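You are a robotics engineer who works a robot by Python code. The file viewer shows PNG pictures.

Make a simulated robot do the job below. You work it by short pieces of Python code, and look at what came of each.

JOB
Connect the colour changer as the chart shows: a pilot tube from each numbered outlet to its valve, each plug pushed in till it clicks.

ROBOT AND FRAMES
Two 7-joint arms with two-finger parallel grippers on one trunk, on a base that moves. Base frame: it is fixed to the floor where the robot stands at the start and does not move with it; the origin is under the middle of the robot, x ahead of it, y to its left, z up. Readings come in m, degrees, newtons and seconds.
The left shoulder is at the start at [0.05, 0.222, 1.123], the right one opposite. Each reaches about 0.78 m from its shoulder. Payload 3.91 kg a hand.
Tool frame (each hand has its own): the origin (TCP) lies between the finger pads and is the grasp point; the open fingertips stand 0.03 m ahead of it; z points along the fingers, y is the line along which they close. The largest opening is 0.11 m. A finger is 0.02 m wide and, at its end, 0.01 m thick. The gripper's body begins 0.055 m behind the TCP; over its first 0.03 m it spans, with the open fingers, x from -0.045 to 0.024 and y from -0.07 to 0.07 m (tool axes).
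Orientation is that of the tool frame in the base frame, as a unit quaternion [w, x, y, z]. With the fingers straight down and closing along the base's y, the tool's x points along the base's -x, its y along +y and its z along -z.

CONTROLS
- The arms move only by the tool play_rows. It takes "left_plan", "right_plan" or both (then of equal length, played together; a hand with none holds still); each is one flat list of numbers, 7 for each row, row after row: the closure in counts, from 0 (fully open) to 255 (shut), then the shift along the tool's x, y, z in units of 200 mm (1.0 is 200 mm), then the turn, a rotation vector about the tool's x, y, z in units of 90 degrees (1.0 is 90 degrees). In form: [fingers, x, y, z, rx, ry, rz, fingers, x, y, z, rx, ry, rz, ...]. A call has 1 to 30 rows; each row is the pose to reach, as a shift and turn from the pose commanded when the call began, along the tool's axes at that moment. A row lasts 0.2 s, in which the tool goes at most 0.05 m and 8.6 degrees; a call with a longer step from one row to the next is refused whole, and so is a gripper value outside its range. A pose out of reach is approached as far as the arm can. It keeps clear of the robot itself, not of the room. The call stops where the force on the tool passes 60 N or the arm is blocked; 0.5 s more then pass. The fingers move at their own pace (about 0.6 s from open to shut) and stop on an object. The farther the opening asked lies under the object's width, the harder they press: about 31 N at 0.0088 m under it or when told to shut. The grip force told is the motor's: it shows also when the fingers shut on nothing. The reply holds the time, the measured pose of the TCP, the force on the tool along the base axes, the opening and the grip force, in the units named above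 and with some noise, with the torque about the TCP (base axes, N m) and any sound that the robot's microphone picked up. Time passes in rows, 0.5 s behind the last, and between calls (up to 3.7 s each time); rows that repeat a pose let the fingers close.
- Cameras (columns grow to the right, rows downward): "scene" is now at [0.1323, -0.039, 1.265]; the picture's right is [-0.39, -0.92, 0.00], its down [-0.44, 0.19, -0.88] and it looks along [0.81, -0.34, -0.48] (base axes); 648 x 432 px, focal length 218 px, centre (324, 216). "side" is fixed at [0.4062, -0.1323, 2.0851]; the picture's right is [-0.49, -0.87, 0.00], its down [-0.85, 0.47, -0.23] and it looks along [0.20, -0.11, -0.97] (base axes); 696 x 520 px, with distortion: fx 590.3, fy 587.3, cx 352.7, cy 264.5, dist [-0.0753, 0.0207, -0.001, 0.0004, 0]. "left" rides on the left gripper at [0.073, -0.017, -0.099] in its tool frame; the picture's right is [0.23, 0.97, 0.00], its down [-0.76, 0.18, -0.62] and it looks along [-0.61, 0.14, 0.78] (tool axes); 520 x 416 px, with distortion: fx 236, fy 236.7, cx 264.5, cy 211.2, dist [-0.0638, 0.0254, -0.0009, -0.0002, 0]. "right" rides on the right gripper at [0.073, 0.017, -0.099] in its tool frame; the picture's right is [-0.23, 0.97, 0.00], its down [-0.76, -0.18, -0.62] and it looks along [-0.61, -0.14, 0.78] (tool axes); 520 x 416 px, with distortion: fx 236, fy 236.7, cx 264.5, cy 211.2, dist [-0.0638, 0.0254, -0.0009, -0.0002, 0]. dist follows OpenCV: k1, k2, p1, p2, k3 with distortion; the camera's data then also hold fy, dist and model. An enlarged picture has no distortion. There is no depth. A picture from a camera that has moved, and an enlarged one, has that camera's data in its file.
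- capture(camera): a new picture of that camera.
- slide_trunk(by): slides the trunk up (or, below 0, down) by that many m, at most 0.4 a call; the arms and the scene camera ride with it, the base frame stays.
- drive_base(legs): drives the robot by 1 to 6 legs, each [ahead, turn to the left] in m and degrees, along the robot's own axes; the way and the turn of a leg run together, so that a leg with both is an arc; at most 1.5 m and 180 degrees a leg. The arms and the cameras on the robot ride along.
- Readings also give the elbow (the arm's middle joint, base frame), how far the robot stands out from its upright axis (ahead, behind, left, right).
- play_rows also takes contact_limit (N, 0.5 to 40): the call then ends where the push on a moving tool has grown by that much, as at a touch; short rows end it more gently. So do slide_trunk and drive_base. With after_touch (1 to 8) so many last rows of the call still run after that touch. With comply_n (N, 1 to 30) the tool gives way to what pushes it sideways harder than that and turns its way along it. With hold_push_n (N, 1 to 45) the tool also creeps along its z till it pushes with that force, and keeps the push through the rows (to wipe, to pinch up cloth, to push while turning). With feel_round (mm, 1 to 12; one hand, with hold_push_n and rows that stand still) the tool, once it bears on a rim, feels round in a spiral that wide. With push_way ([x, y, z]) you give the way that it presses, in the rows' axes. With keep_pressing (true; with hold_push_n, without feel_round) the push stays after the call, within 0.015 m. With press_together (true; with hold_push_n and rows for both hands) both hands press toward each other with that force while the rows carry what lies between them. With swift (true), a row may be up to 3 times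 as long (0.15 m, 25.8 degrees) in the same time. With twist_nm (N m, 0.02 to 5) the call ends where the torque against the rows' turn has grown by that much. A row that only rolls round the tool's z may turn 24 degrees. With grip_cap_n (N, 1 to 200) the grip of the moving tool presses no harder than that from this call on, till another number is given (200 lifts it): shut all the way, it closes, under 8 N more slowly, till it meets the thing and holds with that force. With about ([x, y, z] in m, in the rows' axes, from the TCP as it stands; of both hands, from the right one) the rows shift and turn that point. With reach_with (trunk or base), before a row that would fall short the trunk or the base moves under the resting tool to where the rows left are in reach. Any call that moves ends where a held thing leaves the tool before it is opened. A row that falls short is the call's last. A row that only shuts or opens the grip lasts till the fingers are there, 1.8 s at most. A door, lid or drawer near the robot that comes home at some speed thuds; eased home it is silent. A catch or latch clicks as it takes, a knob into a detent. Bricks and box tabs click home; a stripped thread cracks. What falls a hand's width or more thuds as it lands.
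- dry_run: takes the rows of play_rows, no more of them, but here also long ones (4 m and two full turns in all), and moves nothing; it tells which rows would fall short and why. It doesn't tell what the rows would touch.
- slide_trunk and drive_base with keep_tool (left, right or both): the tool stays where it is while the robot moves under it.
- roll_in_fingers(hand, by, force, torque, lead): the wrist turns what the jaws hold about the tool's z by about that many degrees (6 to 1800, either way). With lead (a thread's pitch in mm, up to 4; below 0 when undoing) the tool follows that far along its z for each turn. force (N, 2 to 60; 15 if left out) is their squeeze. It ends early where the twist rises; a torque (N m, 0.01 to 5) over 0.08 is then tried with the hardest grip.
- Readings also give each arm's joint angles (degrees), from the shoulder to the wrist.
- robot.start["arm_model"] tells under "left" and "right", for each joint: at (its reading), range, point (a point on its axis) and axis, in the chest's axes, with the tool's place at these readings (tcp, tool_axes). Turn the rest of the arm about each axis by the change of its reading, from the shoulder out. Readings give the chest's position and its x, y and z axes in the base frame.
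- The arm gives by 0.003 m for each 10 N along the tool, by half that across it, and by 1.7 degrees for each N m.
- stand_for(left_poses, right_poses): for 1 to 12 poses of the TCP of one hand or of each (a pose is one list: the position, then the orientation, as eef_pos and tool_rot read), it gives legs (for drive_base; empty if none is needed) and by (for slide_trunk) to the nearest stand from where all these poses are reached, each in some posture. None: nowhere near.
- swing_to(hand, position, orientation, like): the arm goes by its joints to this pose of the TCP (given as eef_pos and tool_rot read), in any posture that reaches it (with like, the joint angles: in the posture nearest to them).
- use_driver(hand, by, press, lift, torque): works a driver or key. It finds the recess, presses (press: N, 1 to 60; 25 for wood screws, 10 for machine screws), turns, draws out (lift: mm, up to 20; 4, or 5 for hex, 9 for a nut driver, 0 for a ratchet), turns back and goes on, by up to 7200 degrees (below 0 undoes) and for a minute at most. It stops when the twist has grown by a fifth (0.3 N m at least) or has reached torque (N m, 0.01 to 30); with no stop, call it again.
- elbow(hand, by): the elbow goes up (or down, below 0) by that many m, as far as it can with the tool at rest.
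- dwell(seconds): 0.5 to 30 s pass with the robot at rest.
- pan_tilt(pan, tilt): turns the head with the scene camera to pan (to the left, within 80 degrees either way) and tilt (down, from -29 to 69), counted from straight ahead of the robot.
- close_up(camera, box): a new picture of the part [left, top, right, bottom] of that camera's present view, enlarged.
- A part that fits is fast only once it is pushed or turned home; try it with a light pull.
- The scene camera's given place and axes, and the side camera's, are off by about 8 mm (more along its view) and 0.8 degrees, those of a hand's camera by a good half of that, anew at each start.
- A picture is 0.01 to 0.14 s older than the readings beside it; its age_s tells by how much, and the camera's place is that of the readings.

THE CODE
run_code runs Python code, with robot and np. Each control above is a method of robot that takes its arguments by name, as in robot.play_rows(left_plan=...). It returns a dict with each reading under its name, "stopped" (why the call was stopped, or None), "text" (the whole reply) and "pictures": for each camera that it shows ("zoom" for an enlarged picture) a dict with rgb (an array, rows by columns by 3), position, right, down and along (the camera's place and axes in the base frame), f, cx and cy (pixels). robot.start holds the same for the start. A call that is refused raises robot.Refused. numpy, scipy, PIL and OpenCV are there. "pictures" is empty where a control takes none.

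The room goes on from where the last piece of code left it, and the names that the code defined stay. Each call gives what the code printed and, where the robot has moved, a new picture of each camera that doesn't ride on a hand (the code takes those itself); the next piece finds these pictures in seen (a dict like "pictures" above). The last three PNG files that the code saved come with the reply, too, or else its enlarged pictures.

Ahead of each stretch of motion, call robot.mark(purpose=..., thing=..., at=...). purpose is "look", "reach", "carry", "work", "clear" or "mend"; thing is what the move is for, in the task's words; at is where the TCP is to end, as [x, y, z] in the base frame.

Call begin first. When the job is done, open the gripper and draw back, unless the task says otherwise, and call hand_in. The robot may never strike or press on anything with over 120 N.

Request:
begin()

```text
The code runs in /workdir/runs/start0.
t: 0.0
left_eef_pos: [0.4026, -0.0165, 1.2569]
left_tool_rot: [0.0, -0.001, 1.0, 0.001]
left_wrist_force: [0.0, -0.5, -0.4]
left_ft_torque: [0.01, -0.01, 0.02]
left_finger_gap: 0.1102
left_grasp_force: 0.0
left_joint angles: [129.5, 1.1, -84.3, 56.4, -57.9, 115.2, -115.2]
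left_elbow: [0.2783, 0.2082, 1.3151]
right_eef_pos: [0.3103, -0.3508, 1.3234]
right_tool_rot: [0.001, 0.0, 1.0, 0.001]
right_wrist_force: [0.1, 0.6, 0.3]
right_ft_torque: [0.01, 0.02, -0.01]
right_finger_gap: 0.1099
right_grasp_force: 0.0
right_joint angles: [2.2, 146.7, 20.2, 75.5, 146.3, -115.2, 9.1]
right_elbow: [0.0581, -0.3798, 1.3779]
trunk travel left (down, up): [-0.365, 0.118]
robot x, y, heading: [0.0004, -0.0041, -0.0]
stands out: [0.449, 0.293, 0.293, 0.448]
chest position: [0.0005, 0.0007, 1.1235]
chest axes: [[1.0, 0.0, 0.0], [0.0, 1.0, 0.0], [0.0, 0.0, 1.0]]
head pan, tilt: [-22.9, 28.6]
at 0 s; pictures: scene, side
```

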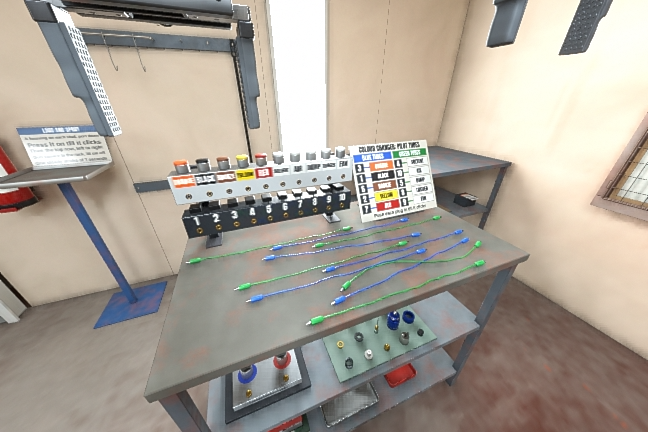

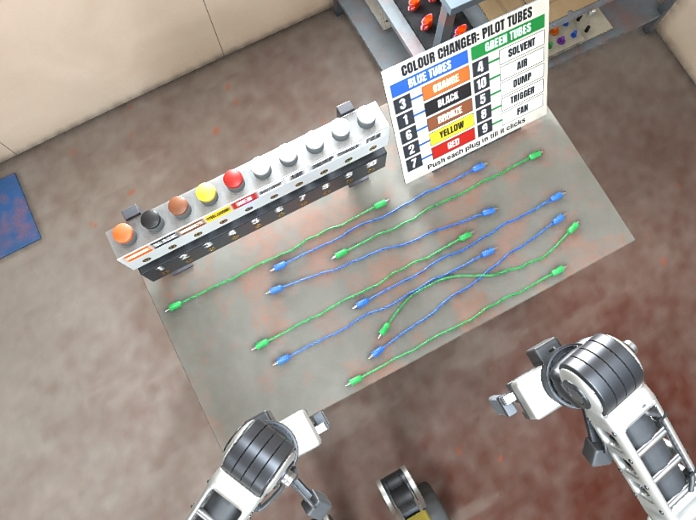

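```python
print(robot.start.keys())
for k,v in robot.start.items():
    if k not in('pictures','text'): print(k, v)
for k,p in robot.start['pictures'].items():
    print(k,{a:b for a,b in p.items() if a!='rgb'})
r=robot.close_up(camera='scene',box=[345,130,445,230])
r=robot.close_up(camera='scene',box=[165,140,275,245])
r=robot.close_up(camera='scene',box=[255,135,365,235])
```

```text
dict_keys(['stopped', 'text', 't', 'left_eef_pos', 'left_tool_rot', 'left_wrist_force', 'left_ft_torque', 'left_finger_gap', 'left_grasp_force', 'left_joint angles', 'left_elbow', 'right_eef_pos', 'right_tool_rot', 'right_wrist_force', 'right_ft_torque', 'right_finger_gap', 'right_grasp_force', 'right_joint angles', 'right_elbow', 'trunk travel left (down, up)', 'robot x, y, heading', 'stands out', 'chest position', 'chest axes', 'head pan, tilt', 'pictures', 'arm_model'])
stopped None
t 0.0
left_eef_pos [0.4026, -0.0165, 1.2569]
left_tool_rot [0.0, -0.001, 1.0, 0.001]
left_wrist_force [0.0, -0.5, -0.4]
left_ft_torque [0.01, -0.01, 0.02]
left_finger_gap 0.1102
left_grasp_force 0.0
left_joint angles [129.5, 1.1, -84.3, 56.4, -57.9, 115.2, -115.2]
left_elbow [0.2783, 0.2082, 1.3151]
right_eef_pos [0.3103, -0.3508, 1.3234]
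right_tool_rot [0.001, 0.0, 1.0, 0.001]
right_wrist_force [0.1, 0.6, 0.3]
right_ft_torque [0.01, 0.02, -0.01]
right_finger_gap 0.1099
right_grasp_force 0.0
right_joint angles [2.2, 146.7, 20.2, 75.5, 146.3, -115.2, 9.1]
right_elbow [0.0581, -0.3798, 1.3779]
trunk travel left (down, up) [-0.365, 0.118]
robot x, y, heading [0.0004, -0.0041, -0.0]
stands out [0.449, 0.293, 0.293, 0.448]
chest position [0.0005, 0.0007, 1.1235]
chest axes [[1.0, 0.0, 0.0], [0.0, 1.0, 0.0], [0.0, 0.0, 1.0]]
head pan, tilt [-22.9, 28.6]
arm_model {'left': {'at': [129.49, 1.09, -84.29, 56.41, -57.89, 115.16, -115.17], 'range': [[-66.0, 170.0], [-23.0, 147.0], [-147.0, 147.0], [2.0, 144.0], [-164.0, 164.0], [-115.0, 115.0], [-172.0, 172.0]], 'point': [[0.05, 0.1578, 0.0], [0.05, 0.2222, 0.0], [0.1189, 0.2239, 0.0568], [0.2787, 0.208, 0.191], [0.3277, 0.1439, 0.2398], [0.4033, -0.0163, 0.3232], [0.4033, -0.0163, 0.2682]], 'axis': [[0.0, -1.0, 0.0], [-0.6359, 0.0, 0.7717], [-0.7716, -0.0191, -0.6358], [0.6343, -0.0994, -0.7667], [-0.3864, 0.8182, -0.4258], [0.9043, 0.4269, -0.0005], [0.0002, 0.0008, 1.0]], 'slides': [False, False, False, False, False, False, False], 'tcp': [0.4033, -0.0164, 0.1332], 'tool_axes': [[-1.0, -0.0018, 0.0002], [-0.0018, 1.0, -0.0008], [-0.0002, -0.0008, -1.0]]}, 'right': {'at': [2.21, 146.67, 20.22, 75.48, 146.34, -115.16, 9.08], 'range': [[-66.0, 170.0], [-23.0, 147.0], [-147.0, 147.0], [2.0, 144.0], [-164.0, 164.0], [-115.0, 115.0], [-172.0, 172.0]], 'point': [[0.05, -0.1578, 0.0], [0.05, -0.2222, 0.0], [0.0471, -0.2713, 0.0745], [0.059, -0.38, 0.253], [0.136, -0.379, 0.3075], [0.3108, -0.3512, 0.3913], [0.311, -0.3512, 0.3363]], 'axis': [[0.0, -1.0, 0.0], [-0.9993, 0.0, -0.0385], [-0.0322, -0.5494, 0.8349], [-0.3652, 0.7841, 0.5019], [0.8926, 0.1417, 0.428], [0.1573,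 -0.9875, -0.0011], [0.0029, 0.0016, -1.0]], 'slides': [False, False, False, False, False, False, False], 'tcp': [0.3113, -0.3509, 0.2013], 'tool_axes': [[-1.0, 0.0005, -0.0029], [0.0005, 1.0, 0.0016], [0.0029, 0.0016, -1.0]]}}
scene {'position': array([ 0.1323, -0.039 ,  1.265 ]), 'right': array([-0.3898, -0.9209,  0.    ]), 'down': array([-0.4408,  0.1866, -0.878 ]), 'along': array([ 0.8086, -0.3422, -0.4787]), 'f': 218.4, 'cx': 324.0, 'cy': 216.0, 'age_s': 0.103}
right {'position': array([ 0.239 , -0.3342,  1.4232]), 'right': array([0.2261, 0.9741, 0.0025]), 'down': array([ 0.76 , -0.178,  0.625]), 'along': array([ 0.6093, -0.1394, -0.7806]), 'f': 236.0, 'cx': 264.5, 'cy': 211.2, 'fy': 236.7, 'dist': array([-0.0638,  0.0254, -0.0009, -0.0002,  0.    ]), 'model': 'radial', 'age_s': 0.087}
left {'position': array([ 0.3296, -0.0331,  1.3552]), 'right': array([-2.295e-01,  9.733e-01, -1.000e-04]), 'down': array([0.7619, 0.1796, 0.6223]), 'along': array([ 0.6057,  0.1427, -0.7828]), 'f': 236.0, 'cx': 264.5, 'cy': 211.2, 'fy': 236.7, 'dist': array([-0.0638,  0.0254, -0.0009, -0.0002,  0.    ]), 'model': 'radial', 'age_s': 0.099}
side {'position': array([ 0.4062, -0.1323,  2.0851]), 'right': array([-0.486, -0.874,  0.   ]), 'down': array([-0.8509,  0.4732, -0.2283]), 'along': array([ 0.1996, -0.111 , -0.9736]), 'f': 590.3, 'cx': 352.7, 'cy': 264.5, 'fy': 587.3, 'dist': array([-0.0753,  0.0207, -0.001 ,  0.0004,  0.    ]), 'model': 'radial', 'age_s': 0.087}
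at 0 s; pictures: 002_zoom.png, 003_zoom.png, 004_zoom.png
```

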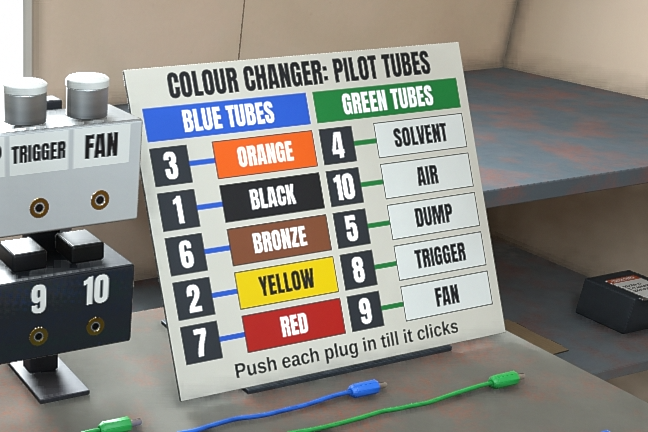

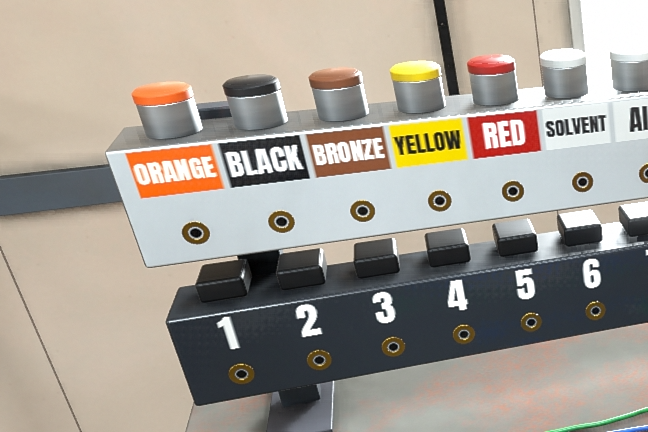

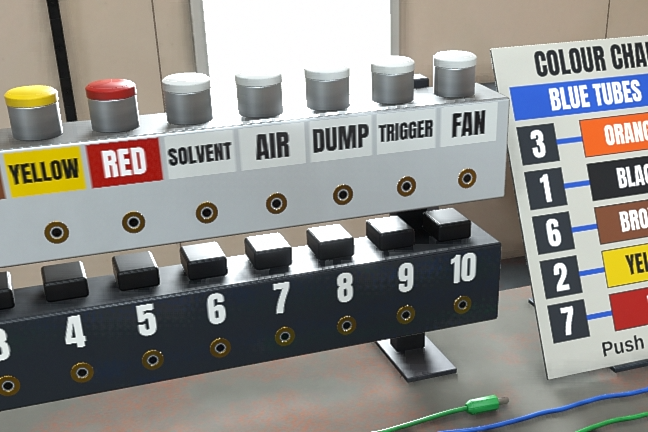

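```python
Z={}
Z['s1']=robot.close_up(camera='side',box=[140,200,420,410])['pictures']['zoom']
Z['s2']=robot.close_up(camera='side',box=[330,120,610,330])['pictures']['zoom']
Z['s3']=robot.close_up(camera='side',box=[100,80,400,305])['pictures']['zoom']
for k,p in Z.items():
    print(k,p['rgb'].shape,{a:b for a,b in p.items() if a!='rgb'})
```

```text
s1 (517, 696, 3) {'position': array([ 0.4062, -0.1323,  2.0851]), 'right': array([-0.486, -0.874,  0.   ]), 'down': array([-0.8509,  0.4732, -0.2283]), 'along': array([ 0.1996, -0.111 , -0.9736]), 'f': 1427.0, 'cx': 527.0, 'cy': 158.0, 'age_s': 0.087}
s2 (517, 696, 3) {'position': array([ 0.4062, -0.1323,  2.0851]), 'right': array([-0.486, -0.874,  0.   ]), 'down': array([-0.8509,  0.4732, -0.2283]), 'along': array([ 0.1996, -0.111 , -0.9736]), 'f': 1423.0, 'cx': 59.8, 'cy': 355.7, 'age_s': 0.087}
s3 (517, 696, 3) {'position': array([ 0.4062, -0.1323,  2.0851]), 'right': array([-0.486, -0.874,  0.   ]), 'down': array([-0.8509,  0.4732, -0.2283]), 'along': array([ 0.1996, -0.111 , -0.9736]), 'f': 1324.6, 'cx': 583.9, 'cy': 424.2, 'age_s': 0.087}
at 0 s; pictures: 005_zoom.png, 006_zoom.png, 007_zoom.png
```

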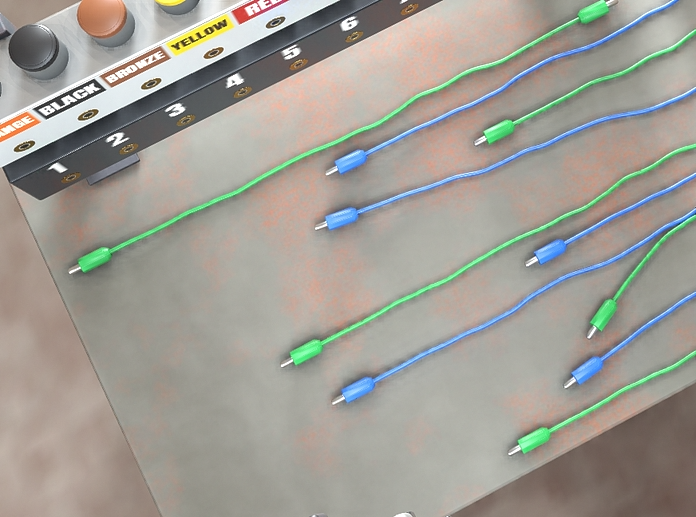

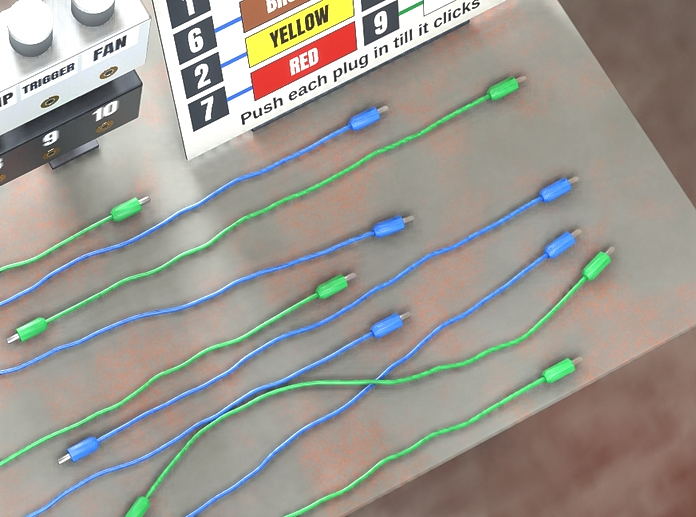

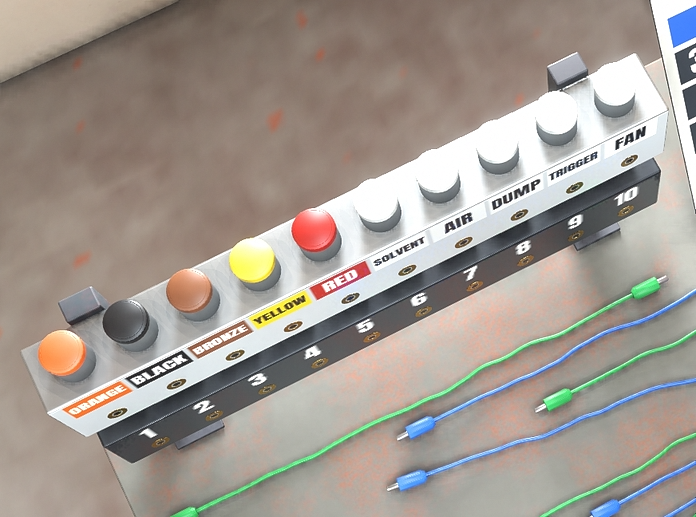

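```python
import cv2, os
from PIL import Image
def save(p,name,scale=1):
    im=p['rgb'] if isinstance(p,dict) else p
    if scale!=1: im=cv2.resize(im,None,fx=scale,fy=scale,interpolation=cv2.INTER_CUBIC)
    Image.fromarray(im.astype(np.uint8)).save(name)
PL=robot.capture(camera='left')['pictures']['left']
PR=robot.capture(camera='right')['pictures']['right']
save(PL,'l.png',2); save(PR,'r.png',2)
```

```text
at 0 s; pictures: l.png, r.png
```

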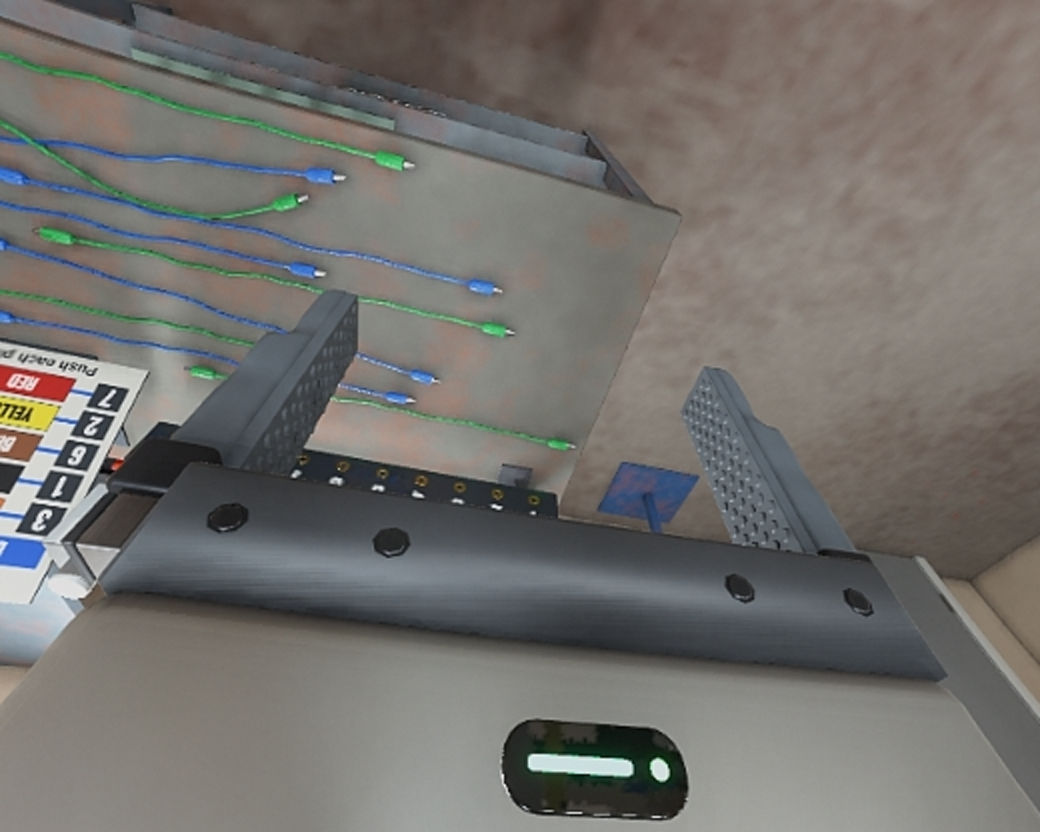

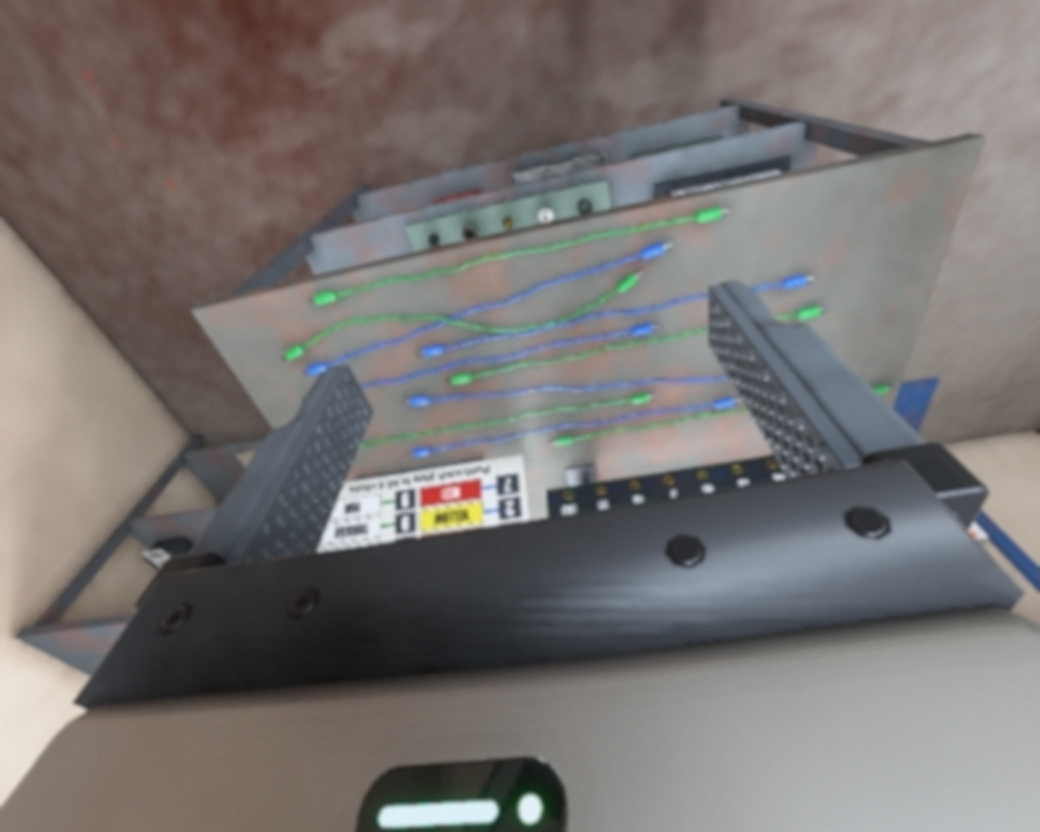

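```python
from scipy.spatial.transform import Rotation as Rot
from scipy.optimize import least_squares
np.set_printoptions(precision=4,suppress=True,linewidth=160)
def camR(p): 
    M=np.array([p['right'],p['down'],p['along']],float).T
    U,_,Vt=np.linalg.svd(M); return U@Vt
def K(p): return np.array([[p['f'],0,p['cx']],[0,p.get('fy',p['f']),p['cy']],[0,0,1.]])
def D(p): return np.array(p.get('dist',np.zeros(5)),float)
def nrm(p,uv):
    uv=np.array(uv,float).reshape(-1,1,2)
    return cv2.undistortPointsIter(uv,K(p),D(p),None,None,(3,50,1e-9)).reshape(-1,2)
def ray(p,uv):
    n=nrm(p,uv)[0]; d=camR(p)@np.array([n[0],n[1],1]); return np.array(p['position'],float),d/np.linalg.norm(d)
def proj(p,X):
    X=np.atleast_2d(np.array(X,float)); Xc=(X-p['position'])@camR(p)
    return cv2.projectPoints(Xc,np.zeros(3),np.zeros(3),K(p),D(p))[0].reshape(-1,2)
def onz(p,uv,z):
    o,d=ray(p,uv); return o+d*(z-o[2])/d[2]
def tri(rays):
    A=np.zeros((3,3));b=np.zeros(3)
    for o,d in rays:
        M=np.eye(3)-np.outer(d,d);A+=M;b+=M@o
    X=np.linalg.solve(A,b)
    return X,[np.linalg.norm(np.cross(X-o,d)) for o,d in rays]
def zoom(cam,box): return robot.close_up(camera=cam,box=[float(b) for b in box])['pictures']['zoom']
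S0=robot.start['pictures']
a=zoom('side',[320,320,436,407]); b=zoom('scene',[290,275,380,335]); c=zoom('left',[130,60,230,140])
for p in (a,b,c): print(p['rgb'].shape,{a:b for a,b in p.items() if a!='rgb'})
```

```text
(517, 696, 3) {'position': array([ 0.4062, -0.1323,  2.0851]), 'right': array([-0.486, -0.874,  0.   ]), 'down': array([-0.8509,  0.4732, -0.2283]), 'along': array([ 0.1996, -0.111 , -0.9736]), 'f': 3458.1, 'cx': 198.7, 'cy': -327.5, 'age_s': 0.087}
(432, 648, 3) {'position': array([ 0.1323, -0.039 ,  1.265 ]), 'right': array([-0.3898, -0.9209,  0.    ]), 'down': array([-0.4408,  0.1866, -0.878 ]), 'along': array([ 0.8086, -0.3422, -0.4787]), 'f': 1572.7, 'cx': 244.8, 'cy': -424.8, 'age_s': 0.103}
(417, 520, 3) {'position': array([ 0.3296, -0.0331,  1.3552]), 'right': array([-0.2295,  0.9733, -0.0001]), 'down': array([0.7619, 0.1796, 0.6223]), 'along': array([ 0.6057,  0.1427, -0.7828]), 'f': 1168.1, 'cx': 690.1, 'cy': 770.7, 'age_s': 0.099}
at 0 s; pictures: 010_zoom.png, 011_zoom.png, 012_zoom.png
```

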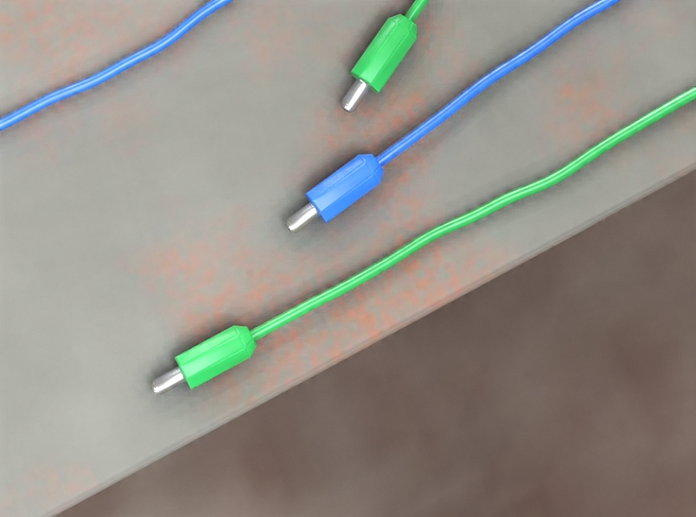

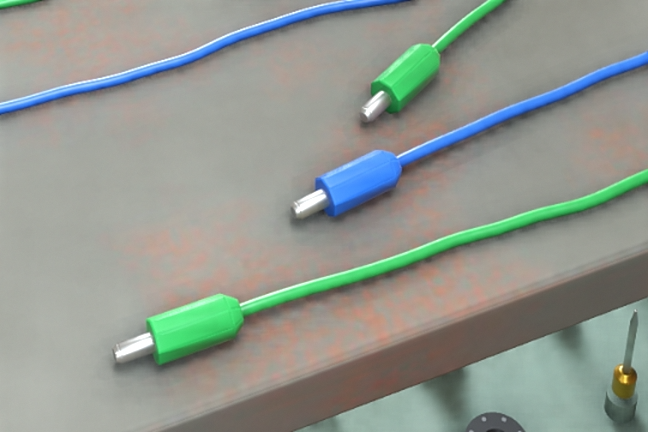

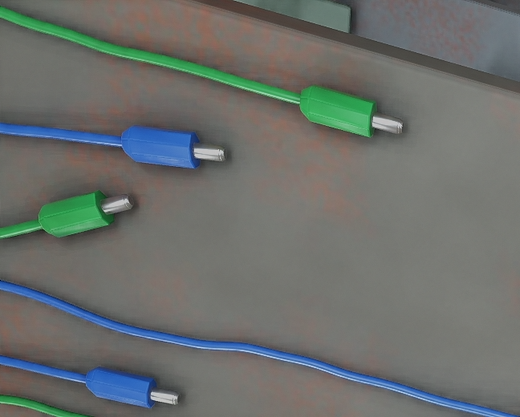

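```python
for nm,(u1,u2,u3) in {'g tip':((155,387),(115,355),(402,128)),'g tail':((253,335),(241,310),(301,98)),'b tip':((290,226),(294,211),(224,155)),'b tail':((379,162),(399,161),(122,141))}.items():
    print(nm,tri([ray(a,u1),ray(b,u2),ray(c,u3)]), tri([ray(a,u1),ray(b,u2)]))
# port zooms
ZP={}
ZP['sc1']=zoom('scene',[170,155,278,227]); ZP['sc2']=zoom('scene',[255,148,363,220])
ZP['sd1']=zoom('side',[120,200,236,287]); ZP['sd2']=zoom('side',[200,160,316,247]); ZP['sd3']=zoom('side',[280,120,396,207])
```

```text
g tip (array([ 0.4467, -0.1305,  0.8024]), [np.float64(0.00540841526644002), np.float64(0.0035846877604501365), np.float64(0.0025202304122319426)]) (array([ 0.4449, -0.1308,  0.8039]), [np.float64(0.004371235105399492), np.float64(0.004371235105399502)])
g tail (array([ 0.4452, -0.1721,  0.8035]), [np.float64(0.0040161460855067405), np.float64(0.0018988309397215803), np.float64(0.002396881023337236)]) (array([ 0.4436, -0.1725,  0.8051]), [np.float64(0.0028462000489963223), np.float64(0.002846200048996351)])
b tip (array([ 0.4732, -0.2033,  0.8051]), [np.float64(0.004155069415755815), np.float64(0.0012099350842951417), np.float64(0.003238107480832787)]) (array([ 0.4711, -0.2038,  0.8068]), [np.float64(0.0025002876010511467), np.float64(0.0025002876010510647)])
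b tail (array([ 0.477 , -0.2446,  0.8073]), [np.float64(0.002874554134469134), np.float64(0.0006893449962540844), np.float64(0.00348933993092155)]) (array([ 0.4748, -0.2451,  0.8093]), [np.float64(0.0008673457160567696), np.float64(0.0008673457160568593)])
at 0 s; pictures: 015_zoom.png, 016_zoom.png, 017_zoom.png
```

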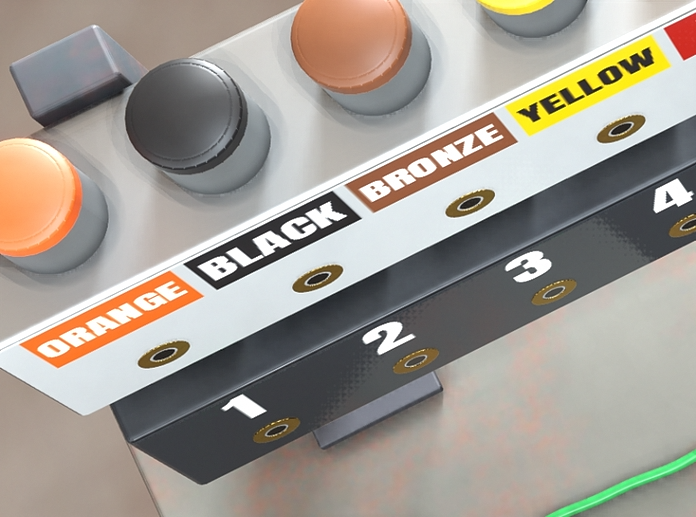

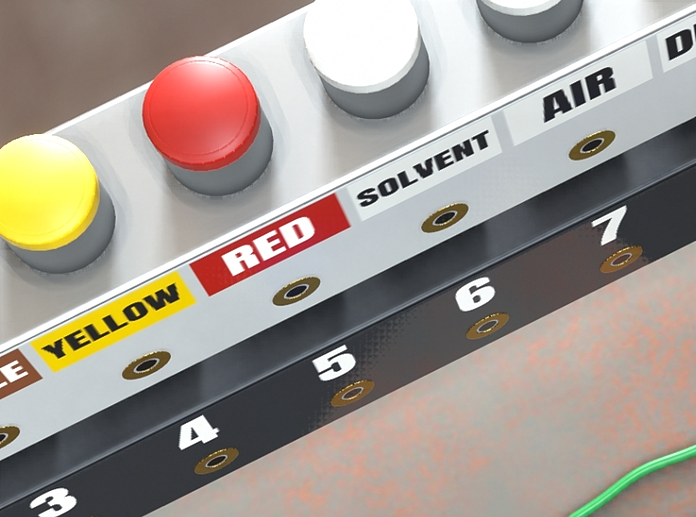

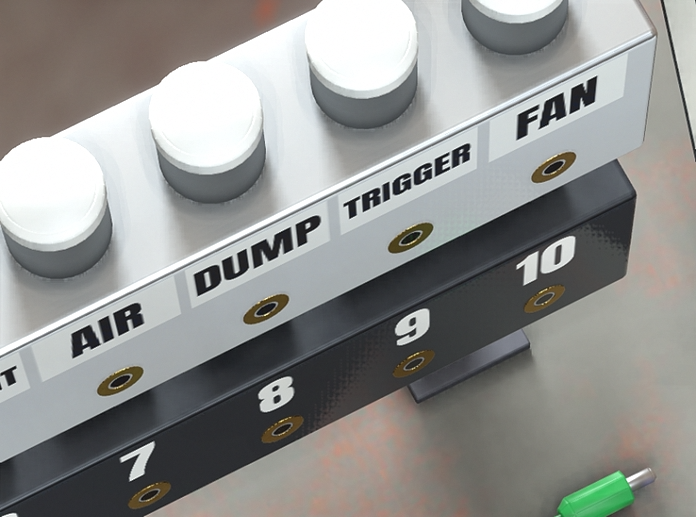

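```python
save(ZP['sc1'],'a.png',1.5); save(ZP['sc2'],'b.png',1.5)
ZP['l1']=zoom('left',[140,205,290,275]); save(ZP['l1'],'c.png',2)
```

```text
at 0 s; pictures: a.png, b.png, c.png
```

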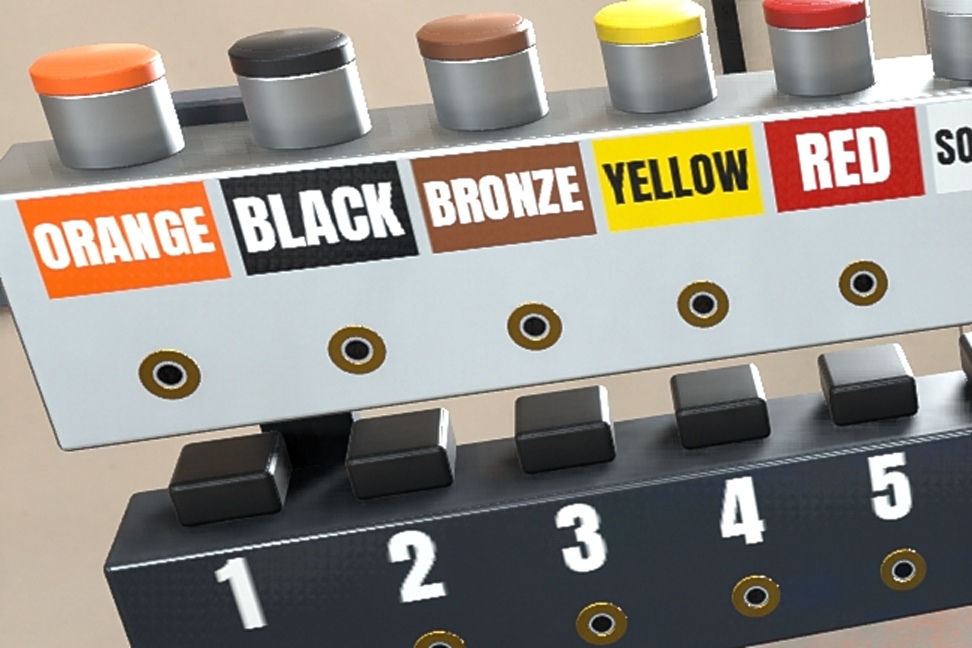

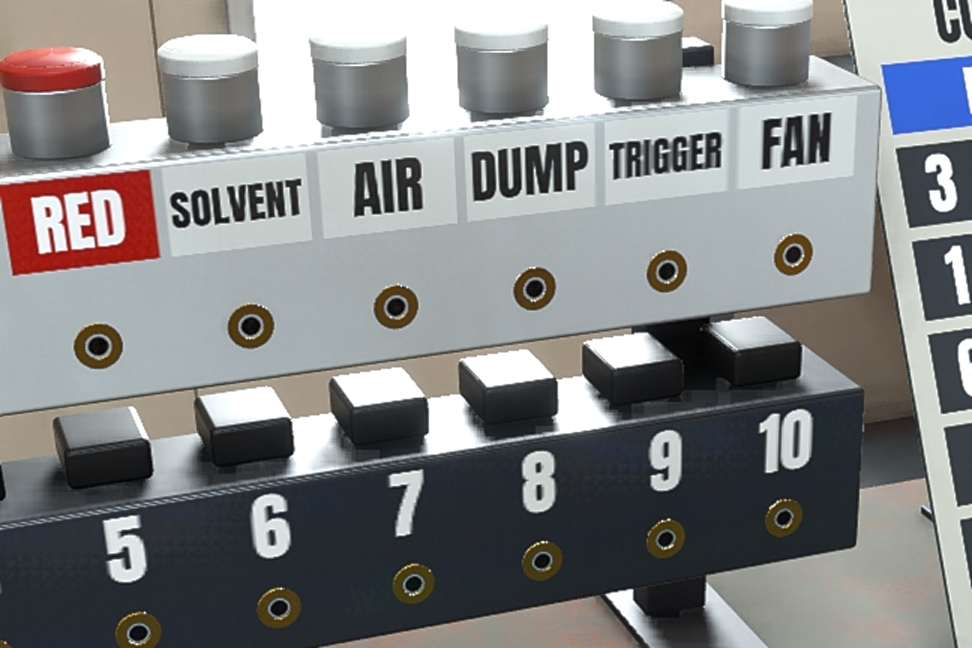

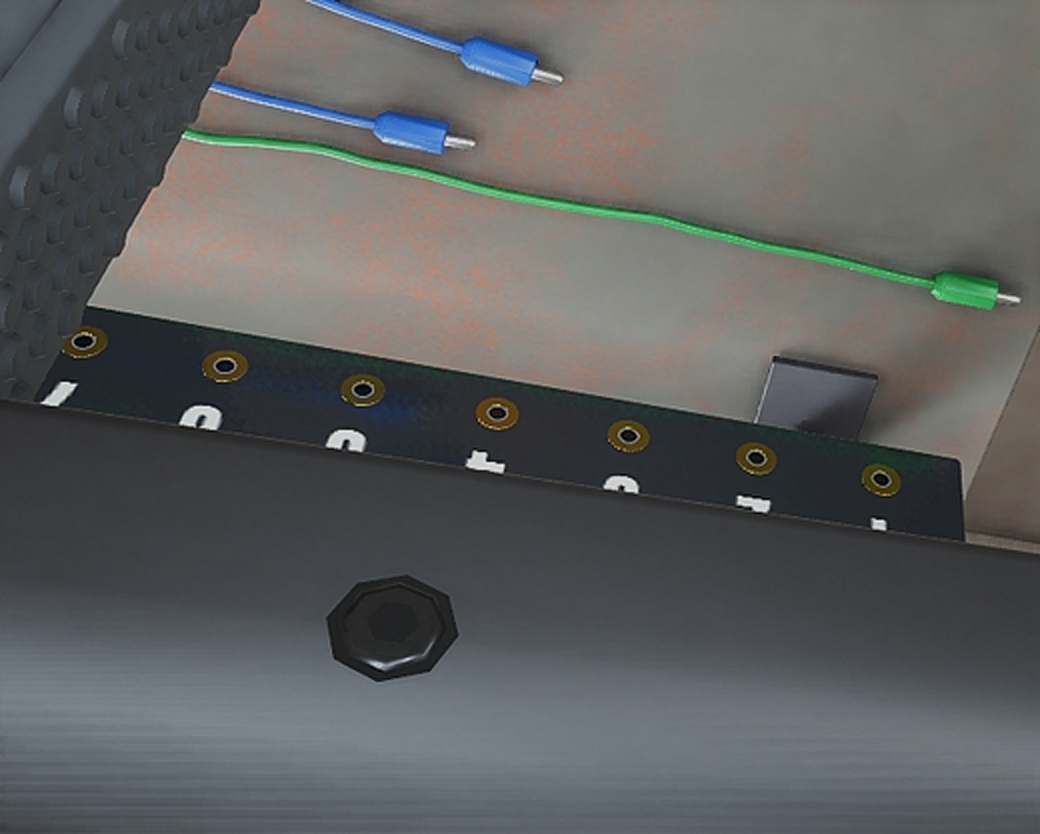

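```python
ZP['sc3']=zoom('scene',[180,190,288,262])
obs={}
def add(name,key,uv,s=1): obs.setdefault(name,[]).append((key,(np.array(uv,float)+0.5)/s-0.5))
for i,uv in zip([1,2,3,4,5],[(170,374),(357,349),(534,326),(703,304),(863,283)]): add(f'V{i}','sc1',uv,1.5)
for i,uv in zip([3,4,5],[(602,623),(756,595),(903,569)]): add(f'O{i}','sc1',uv,1.5)
for i,uv in zip([5,6,7,8,9,10],[(98,346),(251,325),(396,306),(534,288),(666,271),(793,254)]): add(f'V{i}','sc2',uv,1.5)
for i,uv in zip([5,6,7,8,9,10],[(138,633),(279,607),(413,583),(542,560),(665,538),(783,517)]): add(f'O{i}','sc2',uv,1.5)
for i,uv in zip([1,2,3,4],[(164,355),(317,279),(470,204),(622,129)]): add(f'V{i}','sd1',uv)
for i,uv in zip([1,2,3],[(276,430),(415,361),(554,292)]): add(f'O{i}','sd1',uv)
for i,uv in zip([4,5,6,7],[(146,365),(296,291),(444,218),(591,145)]): add(f'V{i}','sd2',uv)
for i,uv in zip([4,5,6,7],[(216,461),(352,393),(487,326),(620,259)]): add(f'O{i}','sd2',uv)
for i,uv in zip([7,8,9,10],[(120,381),(266,309),(410,238),(553,167)]): add(f'V{i}','sd3',uv)
for i,uv in zip([7,8,9,10],[(150,495),(282,429),(414,364),(545,298)]): add(f'O{i}','sd3',uv)
for i,uv in zip([1,2,3,4,5,6,7],[(881,480),(756,458),(627,436),(497,413),(362,390),(225,366),(84,342)]): add(f'O{i}','l1',uv,2)
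for n in sorted(obs,key=lambda s:(s[0],int(s[1:]))):
    X,e=tri([ray(ZP[k],uv) for k,uv in obs[n]]); print(n,X,np.array(e))
```

```text
O1 [0.8256 0.0861 0.891 ] [0.0045 0.0045]
O2 [0.8252 0.0322 0.8899] [0.0044 0.0044]
O3 [ 0.824  -0.0201  0.8909] [0.0046 0.0067 0.0021]
O4 [ 0.8232 -0.0744  0.8906] [0.0035 0.0063 0.0028]
O5 [ 0.8228 -0.1284  0.8902] [0.002  0.002  0.0065 0.0025]
O6 [ 0.8221 -0.1838  0.8896] [0.0016 0.0054 0.0039]
O7 [ 0.8212 -0.2399  0.8891] [0.002  0.0035 0.0041 0.0059]
O8 [ 0.8188 -0.2957  0.8908] [0.002 0.002]
O9 [ 0.8171 -0.3505  0.8911] [0.0013 0.0013]
O10 [ 0.8161 -0.4057  0.8911] [0.0007 0.0007]
V1 [0.8233 0.088  1.0103] [0.0068 0.0068]
V2 [0.8228 0.0338 1.0103] [0.0062 0.0062]
V3 [ 0.8219 -0.0207  1.0101] [0.0057 0.0057]
V4 [ 0.8212 -0.0771  1.0097] [0.0068 0.0036 0.0032]
V5 [ 0.8208 -0.1286  1.0098] [0.0029 0.0029 0.0058]
V6 [ 0.8194 -0.1848  1.0102] [0.0034 0.0034]
V7 [ 0.8181 -0.2405  1.0103] [0.0036 0.0017 0.002 ]
V8 [ 0.8171 -0.2944  1.0103] [0.0021 0.0021]
V9 [ 0.8157 -0.349   1.0104] [0.0013 0.0013]
V10 [ 0.8143 -0.4038  1.0107] [0.0004 0.0004]
at 0 s; pictures: 019_zoom.png
```

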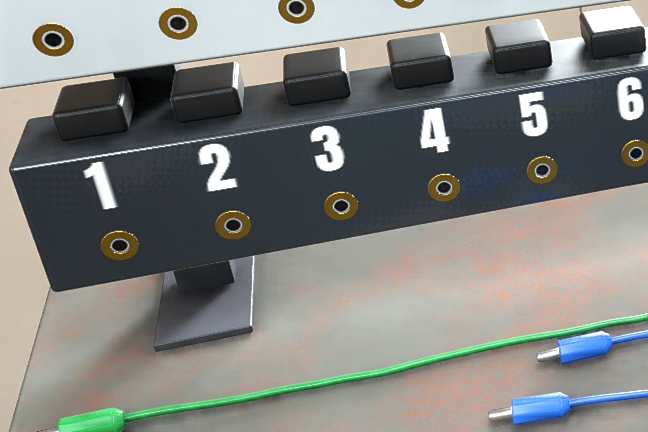

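```python
for i,uv in zip([1,2,3,4,5,6],[(119,245),(233,225),(341,205),(444,187),(542,170),(635,153)]): add(f'O{i}','sc3',uv)
z1=zoom('right',[290,90,377,160]); z2=zoom('side',[200,390,375,520]); z3=zoom('side',[470,310,680,470])
```

```text
at 0 s; pictures: 020_zoom.png, 021_zoom.png, 022_zoom.png
```

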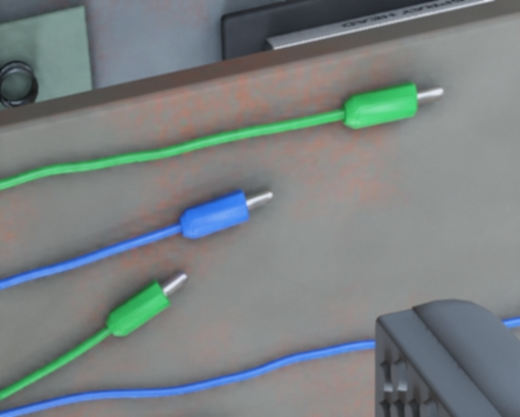

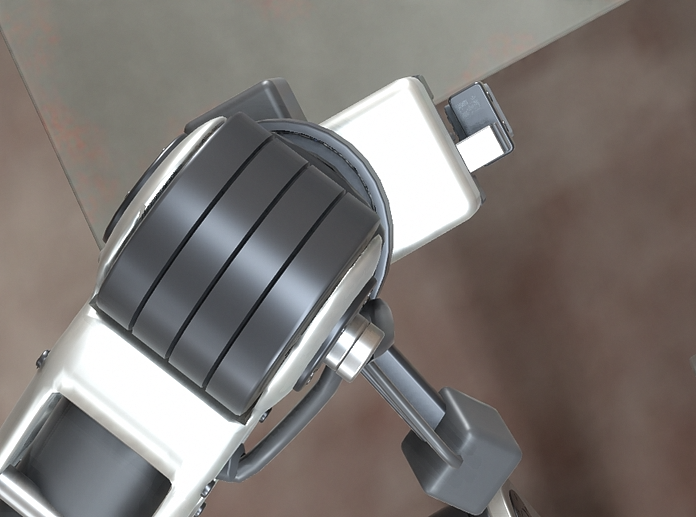

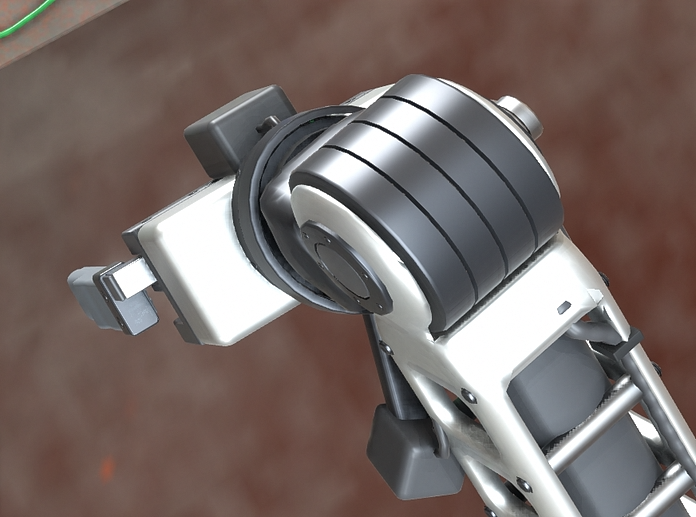

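```python
from scipy import ndimage as ndi
def cmask(rgb):
    im=rgb.astype(float);R,G,B=im[...,0],im[...,1],im[...,2]
    mx=im.max(-1)+1
    g=((G-np.maximum(R,B*0.95))/mx>0.13)&(G>40)
    b=((B-R)/mx>0.27)&((B-G)/mx>0.10)&(B>60)
    return g,b
def find_plugs(p,zp=0.803):
    """plug bodies on the table in picture p: centre, axis (toward pin)"""
    out=[]
    cen=onz(p,(p['rgb'].shape[1]/2,p['rgb'].shape[0]/2),zp)
    ppm=p['f']/((cen-p['position'])@p['along'])
    r=max(2,int(round(0.0042*ppm)))
    ker=cv2.getStructuringElement(cv2.MORPH_ELLIPSE,(2*r+1,2*r+1))
    for col,m in zip('gb',cmask(p['rgb'])):
        m=cv2.morphologyEx(m.astype(np.uint8),cv2.MORPH_CLOSE,np.ones((3,3),np.uint8))
        o=cv2.morphologyEx(m,cv2.MORPH_OPEN,ker)
        n,lab,st,ce=cv2.connectedComponentsWithStats(o)
        for i in range(1,n):
            ar=st[i,4]/ppm**2*1e6
            x,y,w,h=st[i,:4]
            if ar<200 or ar>700 or x==0 or y==0 or x+w==o.shape[1] or y+h==o.shape[0]: continue
            vv,uu=np.nonzero(lab==i)
            nn=nrm(p,np.c_[uu,vv]); d=np.c_[nn,np.ones(len(nn))]@camR(p).T
            P=p['position']+d*((zp-p['position'][2])/d[:,2])[:,None]
            c=P.mean(0); w_,V=np.linalg.eigh(np.cov((P-c)[:,:2].T)); ax=np.r_[V[:,1],0]
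            def cnt(s):
                q=[c+s*t*ax+np.array([-ax[1],ax[0],0])*l for t in np.linspace(0.018,0.028,8) for l in np.linspace(-.004,.004,7)]
                uv=np.round(proj(p,q)).astype(int); ok=(uv[:,0]>=0)&(uv[:,0]<m.shape[1])&(uv[:,1]>=0)&(uv[:,1]<m.shape[0])
                return m[uv[ok,1],uv[ok,0]].sum()
            if cnt(1)>cnt(-1): ax=-ax
            s=(P-c)@ax; l=(P-c)@np.array([-ax[1],ax[0],0])
            out.append(dict(col=col,c=c,ax=ax,yaw=np.degrees(np.arctan2(ax[1],ax[0])),front=s.max(),back=s.min(),w=l.max()-l.min(),area=ar,uv=ce[i]))
    return out
guess=[(174,306),(380,204),(278,266),(478,166),(340,254),(535,155),(274,290),(489,212),(261,345),(465,236),(360,302),(558,196),(282,360),(488,252),(384,330),(573,228),(376,352),(558,219),(354,380),(558,270)]
PLUG=[]
for u,v in guess:
    p=zoom('side',[u-58,v-43,u+58,v+44])
    f=find_plugs(p); t=onz(S0['side'],(u,v),0.803)
    q=min(f,key=lambda d:np.linalg.norm(d['c']-t)); q['pic']=p; PLUG.append(q)
    print(len(PLUG)-1,q['col'],q['c'],'yaw %.1f front %.4f back %.4f w %.4f area %.0f'%(q['yaw'],q['front'],q['back'],q['w'],q['area']))
for uv in [(634,240),(222,447),(143,279),(548,107)]: print(onz(S0['side'],uv,0.796))
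save(S0['side'],'s.png',1.5)
```

```text
0 g [0.7773 0.1101 0.803 ] yaw 87.7 front 0.0155 back -0.0167 w 0.0153 area 444
1 g [ 0.7627 -0.4016  0.803 ] yaw -91.9 front 0.0154 back -0.0164 w 0.0153 area 423
2 b [ 0.7448 -0.1346  0.803 ] yaw 84.8 front 0.0140 back -0.0162 w 0.0153 area 364
3 b [ 0.7312 -0.6482  0.803 ] yaw -90.2 front 0.0162 back -0.0170 w 0.0150 area 419
4 g [ 0.7036 -0.2691  0.803 ] yaw 92.2 front 0.0151 back -0.0151 w 0.0150 area 371
5 g [ 0.6928 -0.7816  0.803 ] yaw -89.5 front 0.0171 back -0.0183 w 0.0153 area 440
6 b [ 0.7021 -0.1033  0.803 ] yaw 81.1 front 0.0148 back -0.0159 w 0.0148 area 405
7 b [ 0.6275 -0.6104  0.803 ] yaw -97.3 front 0.0159 back -0.0172 w 0.0149 area 423
8 g [ 0.6094 -0.0198  0.803 ] yaw 88.7 front 0.0150 back -0.0162 w 0.0148 area 421
9 g [ 0.6033 -0.5325  0.803 ] yaw -89.8 front 0.0159 back -0.0168 w 0.0145 area 414
10 b [ 0.5827 -0.2552  0.803 ] yaw 89.9 front 0.0146 back -0.0158 w 0.0143 area 392
11 b [ 0.5813 -0.7682  0.803 ] yaw -89.2 front 0.0169 back -0.0178 w 0.0145 area 426
12 b [ 0.5575 -0.0449  0.803 ] yaw 88.8 front 0.0148 back -0.0158 w 0.0142 area 402
13 b [ 0.5464 -0.5574  0.803 ] yaw -90.7 front 0.0158 back -0.0169 w 0.0142 area 410
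14 g [ 0.5092 -0.2692  0.803 ] yaw 115.2 front 0.0149 back -0.0160 w 0.0139 area 392
15 g [ 0.4998 -0.76    0.803 ] yaw -74.3 front 0.0169 back -0.0179 w 0.0140 area 429
16 b [ 0.4734 -0.2317  0.803 ] yaw 96.7 front 0.0144 back -0.0158 w 0.0138 area 383
17 b [ 0.5336 -0.7414  0.803 ] yaw -82.8 front 0.0169 back -0.0179 w 0.0140 area 420
18 g [ 0.4431 -0.1602  0.803 ] yaw 88.7 front 0.0145 back -0.0157 w 0.0139 area 389
19 g [ 0.4328 -0.673   0.803 ] yaw -90.8 front 0.0166 back -0.0178 w 0.0141 area 435
[ 0.4063 -0.8734  0.796 ]
[0.4565 0.1559 0.796 ]
[0.8703 0.15   0.796 ]
[ 0.7847 -0.8847  0.796 ]
at 0 s; pictures: s.png
```

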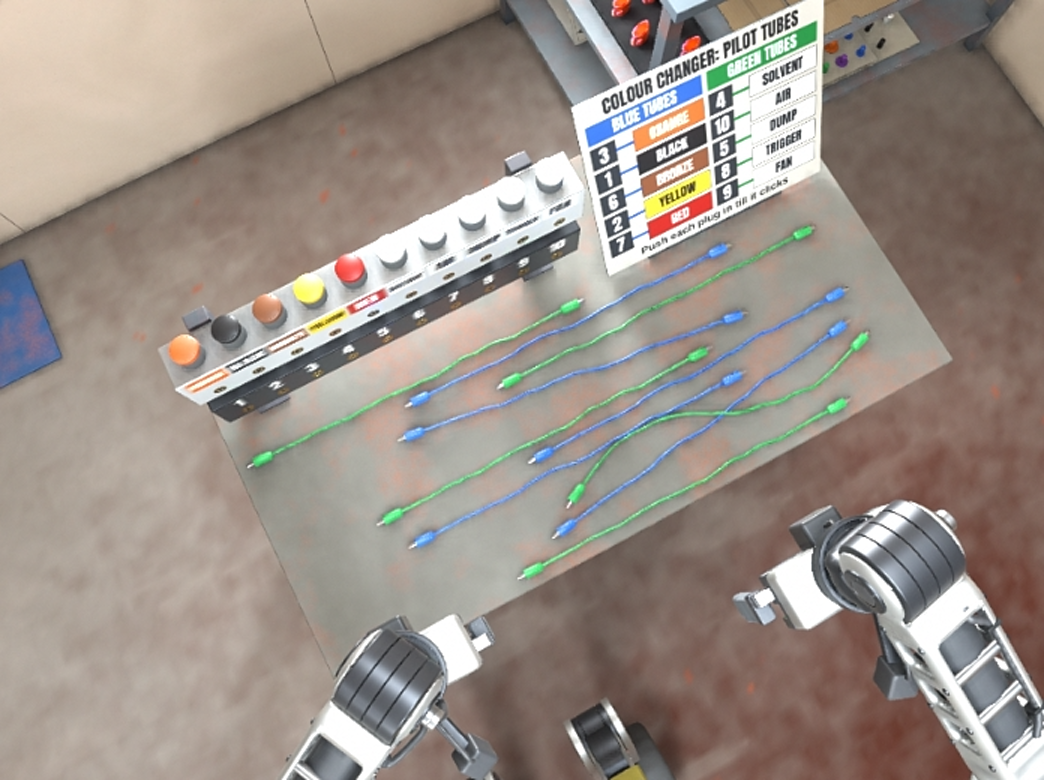

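```python
AM=robot.start['arm_model']
def rv2m(a,t):
    a=np.array(a,float);a/=np.linalg.norm(a);Kx=np.array([[0,-a[2],a[1]],[a[2],0,-a[0]],[-a[1],a[0],0]])
    return np.eye(3)+np.sin(t)*Kx+(1-np.cos(t))*Kx@Kx
def fk(h,q,full=False):
    m=AM[h];R=np.eye(3);t=np.zeros(3);pts=[];axs=[]
    for i in range(7):
        p=np.array(m['point'][i]);pts.append(R@p+t);axs.append(R@np.array(m['axis'][i]))
        Ri=rv2m(m['axis'][i],np.radians(q[i]-m['at'][i])); t=R@(p-Ri@p)+t;R=R@Ri
    P=R@np.array(m['tcp'])+t;Rt=R@np.array(m['tool_axes']).T
    return (P,Rt,np.array(pts),np.array(axs)) if full else (P,Rt)
def ik(h,P,R,q0,it=80,mar=3):
    rg=np.array(AM[h]['range'],float);q=np.array(q0,float);lo=rg[:,0]+mar;hi=rg[:,1]-mar;q=np.clip(q,lo,hi)
    for k in range(it):
        p,r,pts,axs=fk(h,q,True)
        e=np.r_[P-p,0.25*Rot.from_matrix(R@r.T).as_rotvec()]
        if np.linalg.norm(e)<2e-4: break
        J=np.r_[np.cross(axs,p-pts).T,0.25*axs.T]
        W=np.ones(7)
        for _ in range(3):
            dq=(W[:,None]*J.T)@np.linalg.solve((J*W)@J.T+1e-4*np.eye(6),e)
            bad=((q<=lo+1e-6)&(dq<0))|((q>=hi-1e-6)&(dq>0))
            if not (bad&(W>0)).any(): break
            W[bad]=0
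        dq=np.degrees(dq); dq*=min(1,20/max(1e-9,np.abs(dq).max())); q=np.clip(q+dq,lo,hi)
    return q,np.linalg.norm(e)
def Rgrip(yaw,tilt,roll=0):
    """plug axis at yaw (deg), fingers tilted from the vertical toward the pin"""
    R0=np.diag([-1.,1,-1])
    return (Rot.from_euler('z',yaw,degrees=True)*Rot.from_euler('x',roll,degrees=True)*Rot.from_euler('y',-tilt,degrees=True)).as_matrix()@R0
print(Rgrip(0,35))
for h in ('left','right'):
    pts=np.array(AM[h]['point']);print(h,np.linalg.norm(pts[3]-pts[1]),np.linalg.norm(pts[5]-pts[3]),np.linalg.norm(np.array(AM[h]['tcp'])-pts[5]))
    print(fk(h,robot.start[h+'_joint angles']))
# gripper body extents from side view (left hand)
Pl=np.array(robot.start['left_eef_pos']);Rl=Rgrip(0,0)
for nm,uv,dz in [('white',(408,76),.11),('white',(480,200),.11),('carrier',(487,83),.065),('carrier',(513,150),.065),('dark',(280,78),.11),('cam',(452,388),.115),('cam',(523,450),.115),('cam',(483,515),.115),('cam',(402,450),.115)]:
    print(nm,(onz(z2,uv,Pl[2]+dz)-Pl)@Rl)
Pr=np.array(robot.start['right_eef_pos'])
for nm,uv,dz in [('white',(140,230),.11),('white',(212,345),.11),('carrier',(100,270),.065),('carrier',(137,334),.065),('dark',(187,131),.12),('dark',(277,86),.12)]:
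    print(nm,(onz(z3,uv,Pr[2]+dz)-Pr)@Rl)
```

```text
[[-0.8192  0.      0.5736]
 [ 0.      1.      0.    ]
 [-0.5736  0.     -0.8192]]
left 0.29830576595164904 0.288639030624758 0.1900000263157876
(array([ 0.4033, -0.0162,  0.1333]), array([[-1.    , -0.0017, -0.0002],
       [-0.0017,  1.    , -0.0002],
       [ 0.0002, -0.0002, -1.    ]]))
right 0.29831332521360826 0.2887205742582264 0.19000089473473536
(array([ 0.3112, -0.351 ,  0.2012]), array([[-1.    ,  0.0013,  0.0017],
       [ 0.0013,  1.    ,  0.0002],
       [-0.0017,  0.0002, -1.    ]]))
white [-0.0246 -0.0587 -0.11  ]
white [ 0.0186 -0.0607 -0.11  ]
carrier [-0.0113 -0.0768 -0.065 ]
carrier [ 0.0114 -0.0741 -0.065 ]
dark [-0.0433 -0.0239 -0.11  ]
cam [ 0.0616 -0.0283 -0.115 ]
cam [ 0.0871 -0.0385 -0.115 ]
cam [ 0.0971 -0.0196 -0.115 ]
cam [ 0.0697 -0.0072 -0.115 ]
white [-0.0282  0.0577 -0.11  ]
white [ 0.0167  0.057  -0.11  ]
carrier [-0.0184  0.0675 -0.065 ]
carrier [ 0.0077  0.0679 -0.065 ]
dark [-0.0499  0.0275 -0.12  ]
dark [-0.0477 -0.0087 -0.12  ]
at 0 s; pictures: none, as the robot has not moved
```

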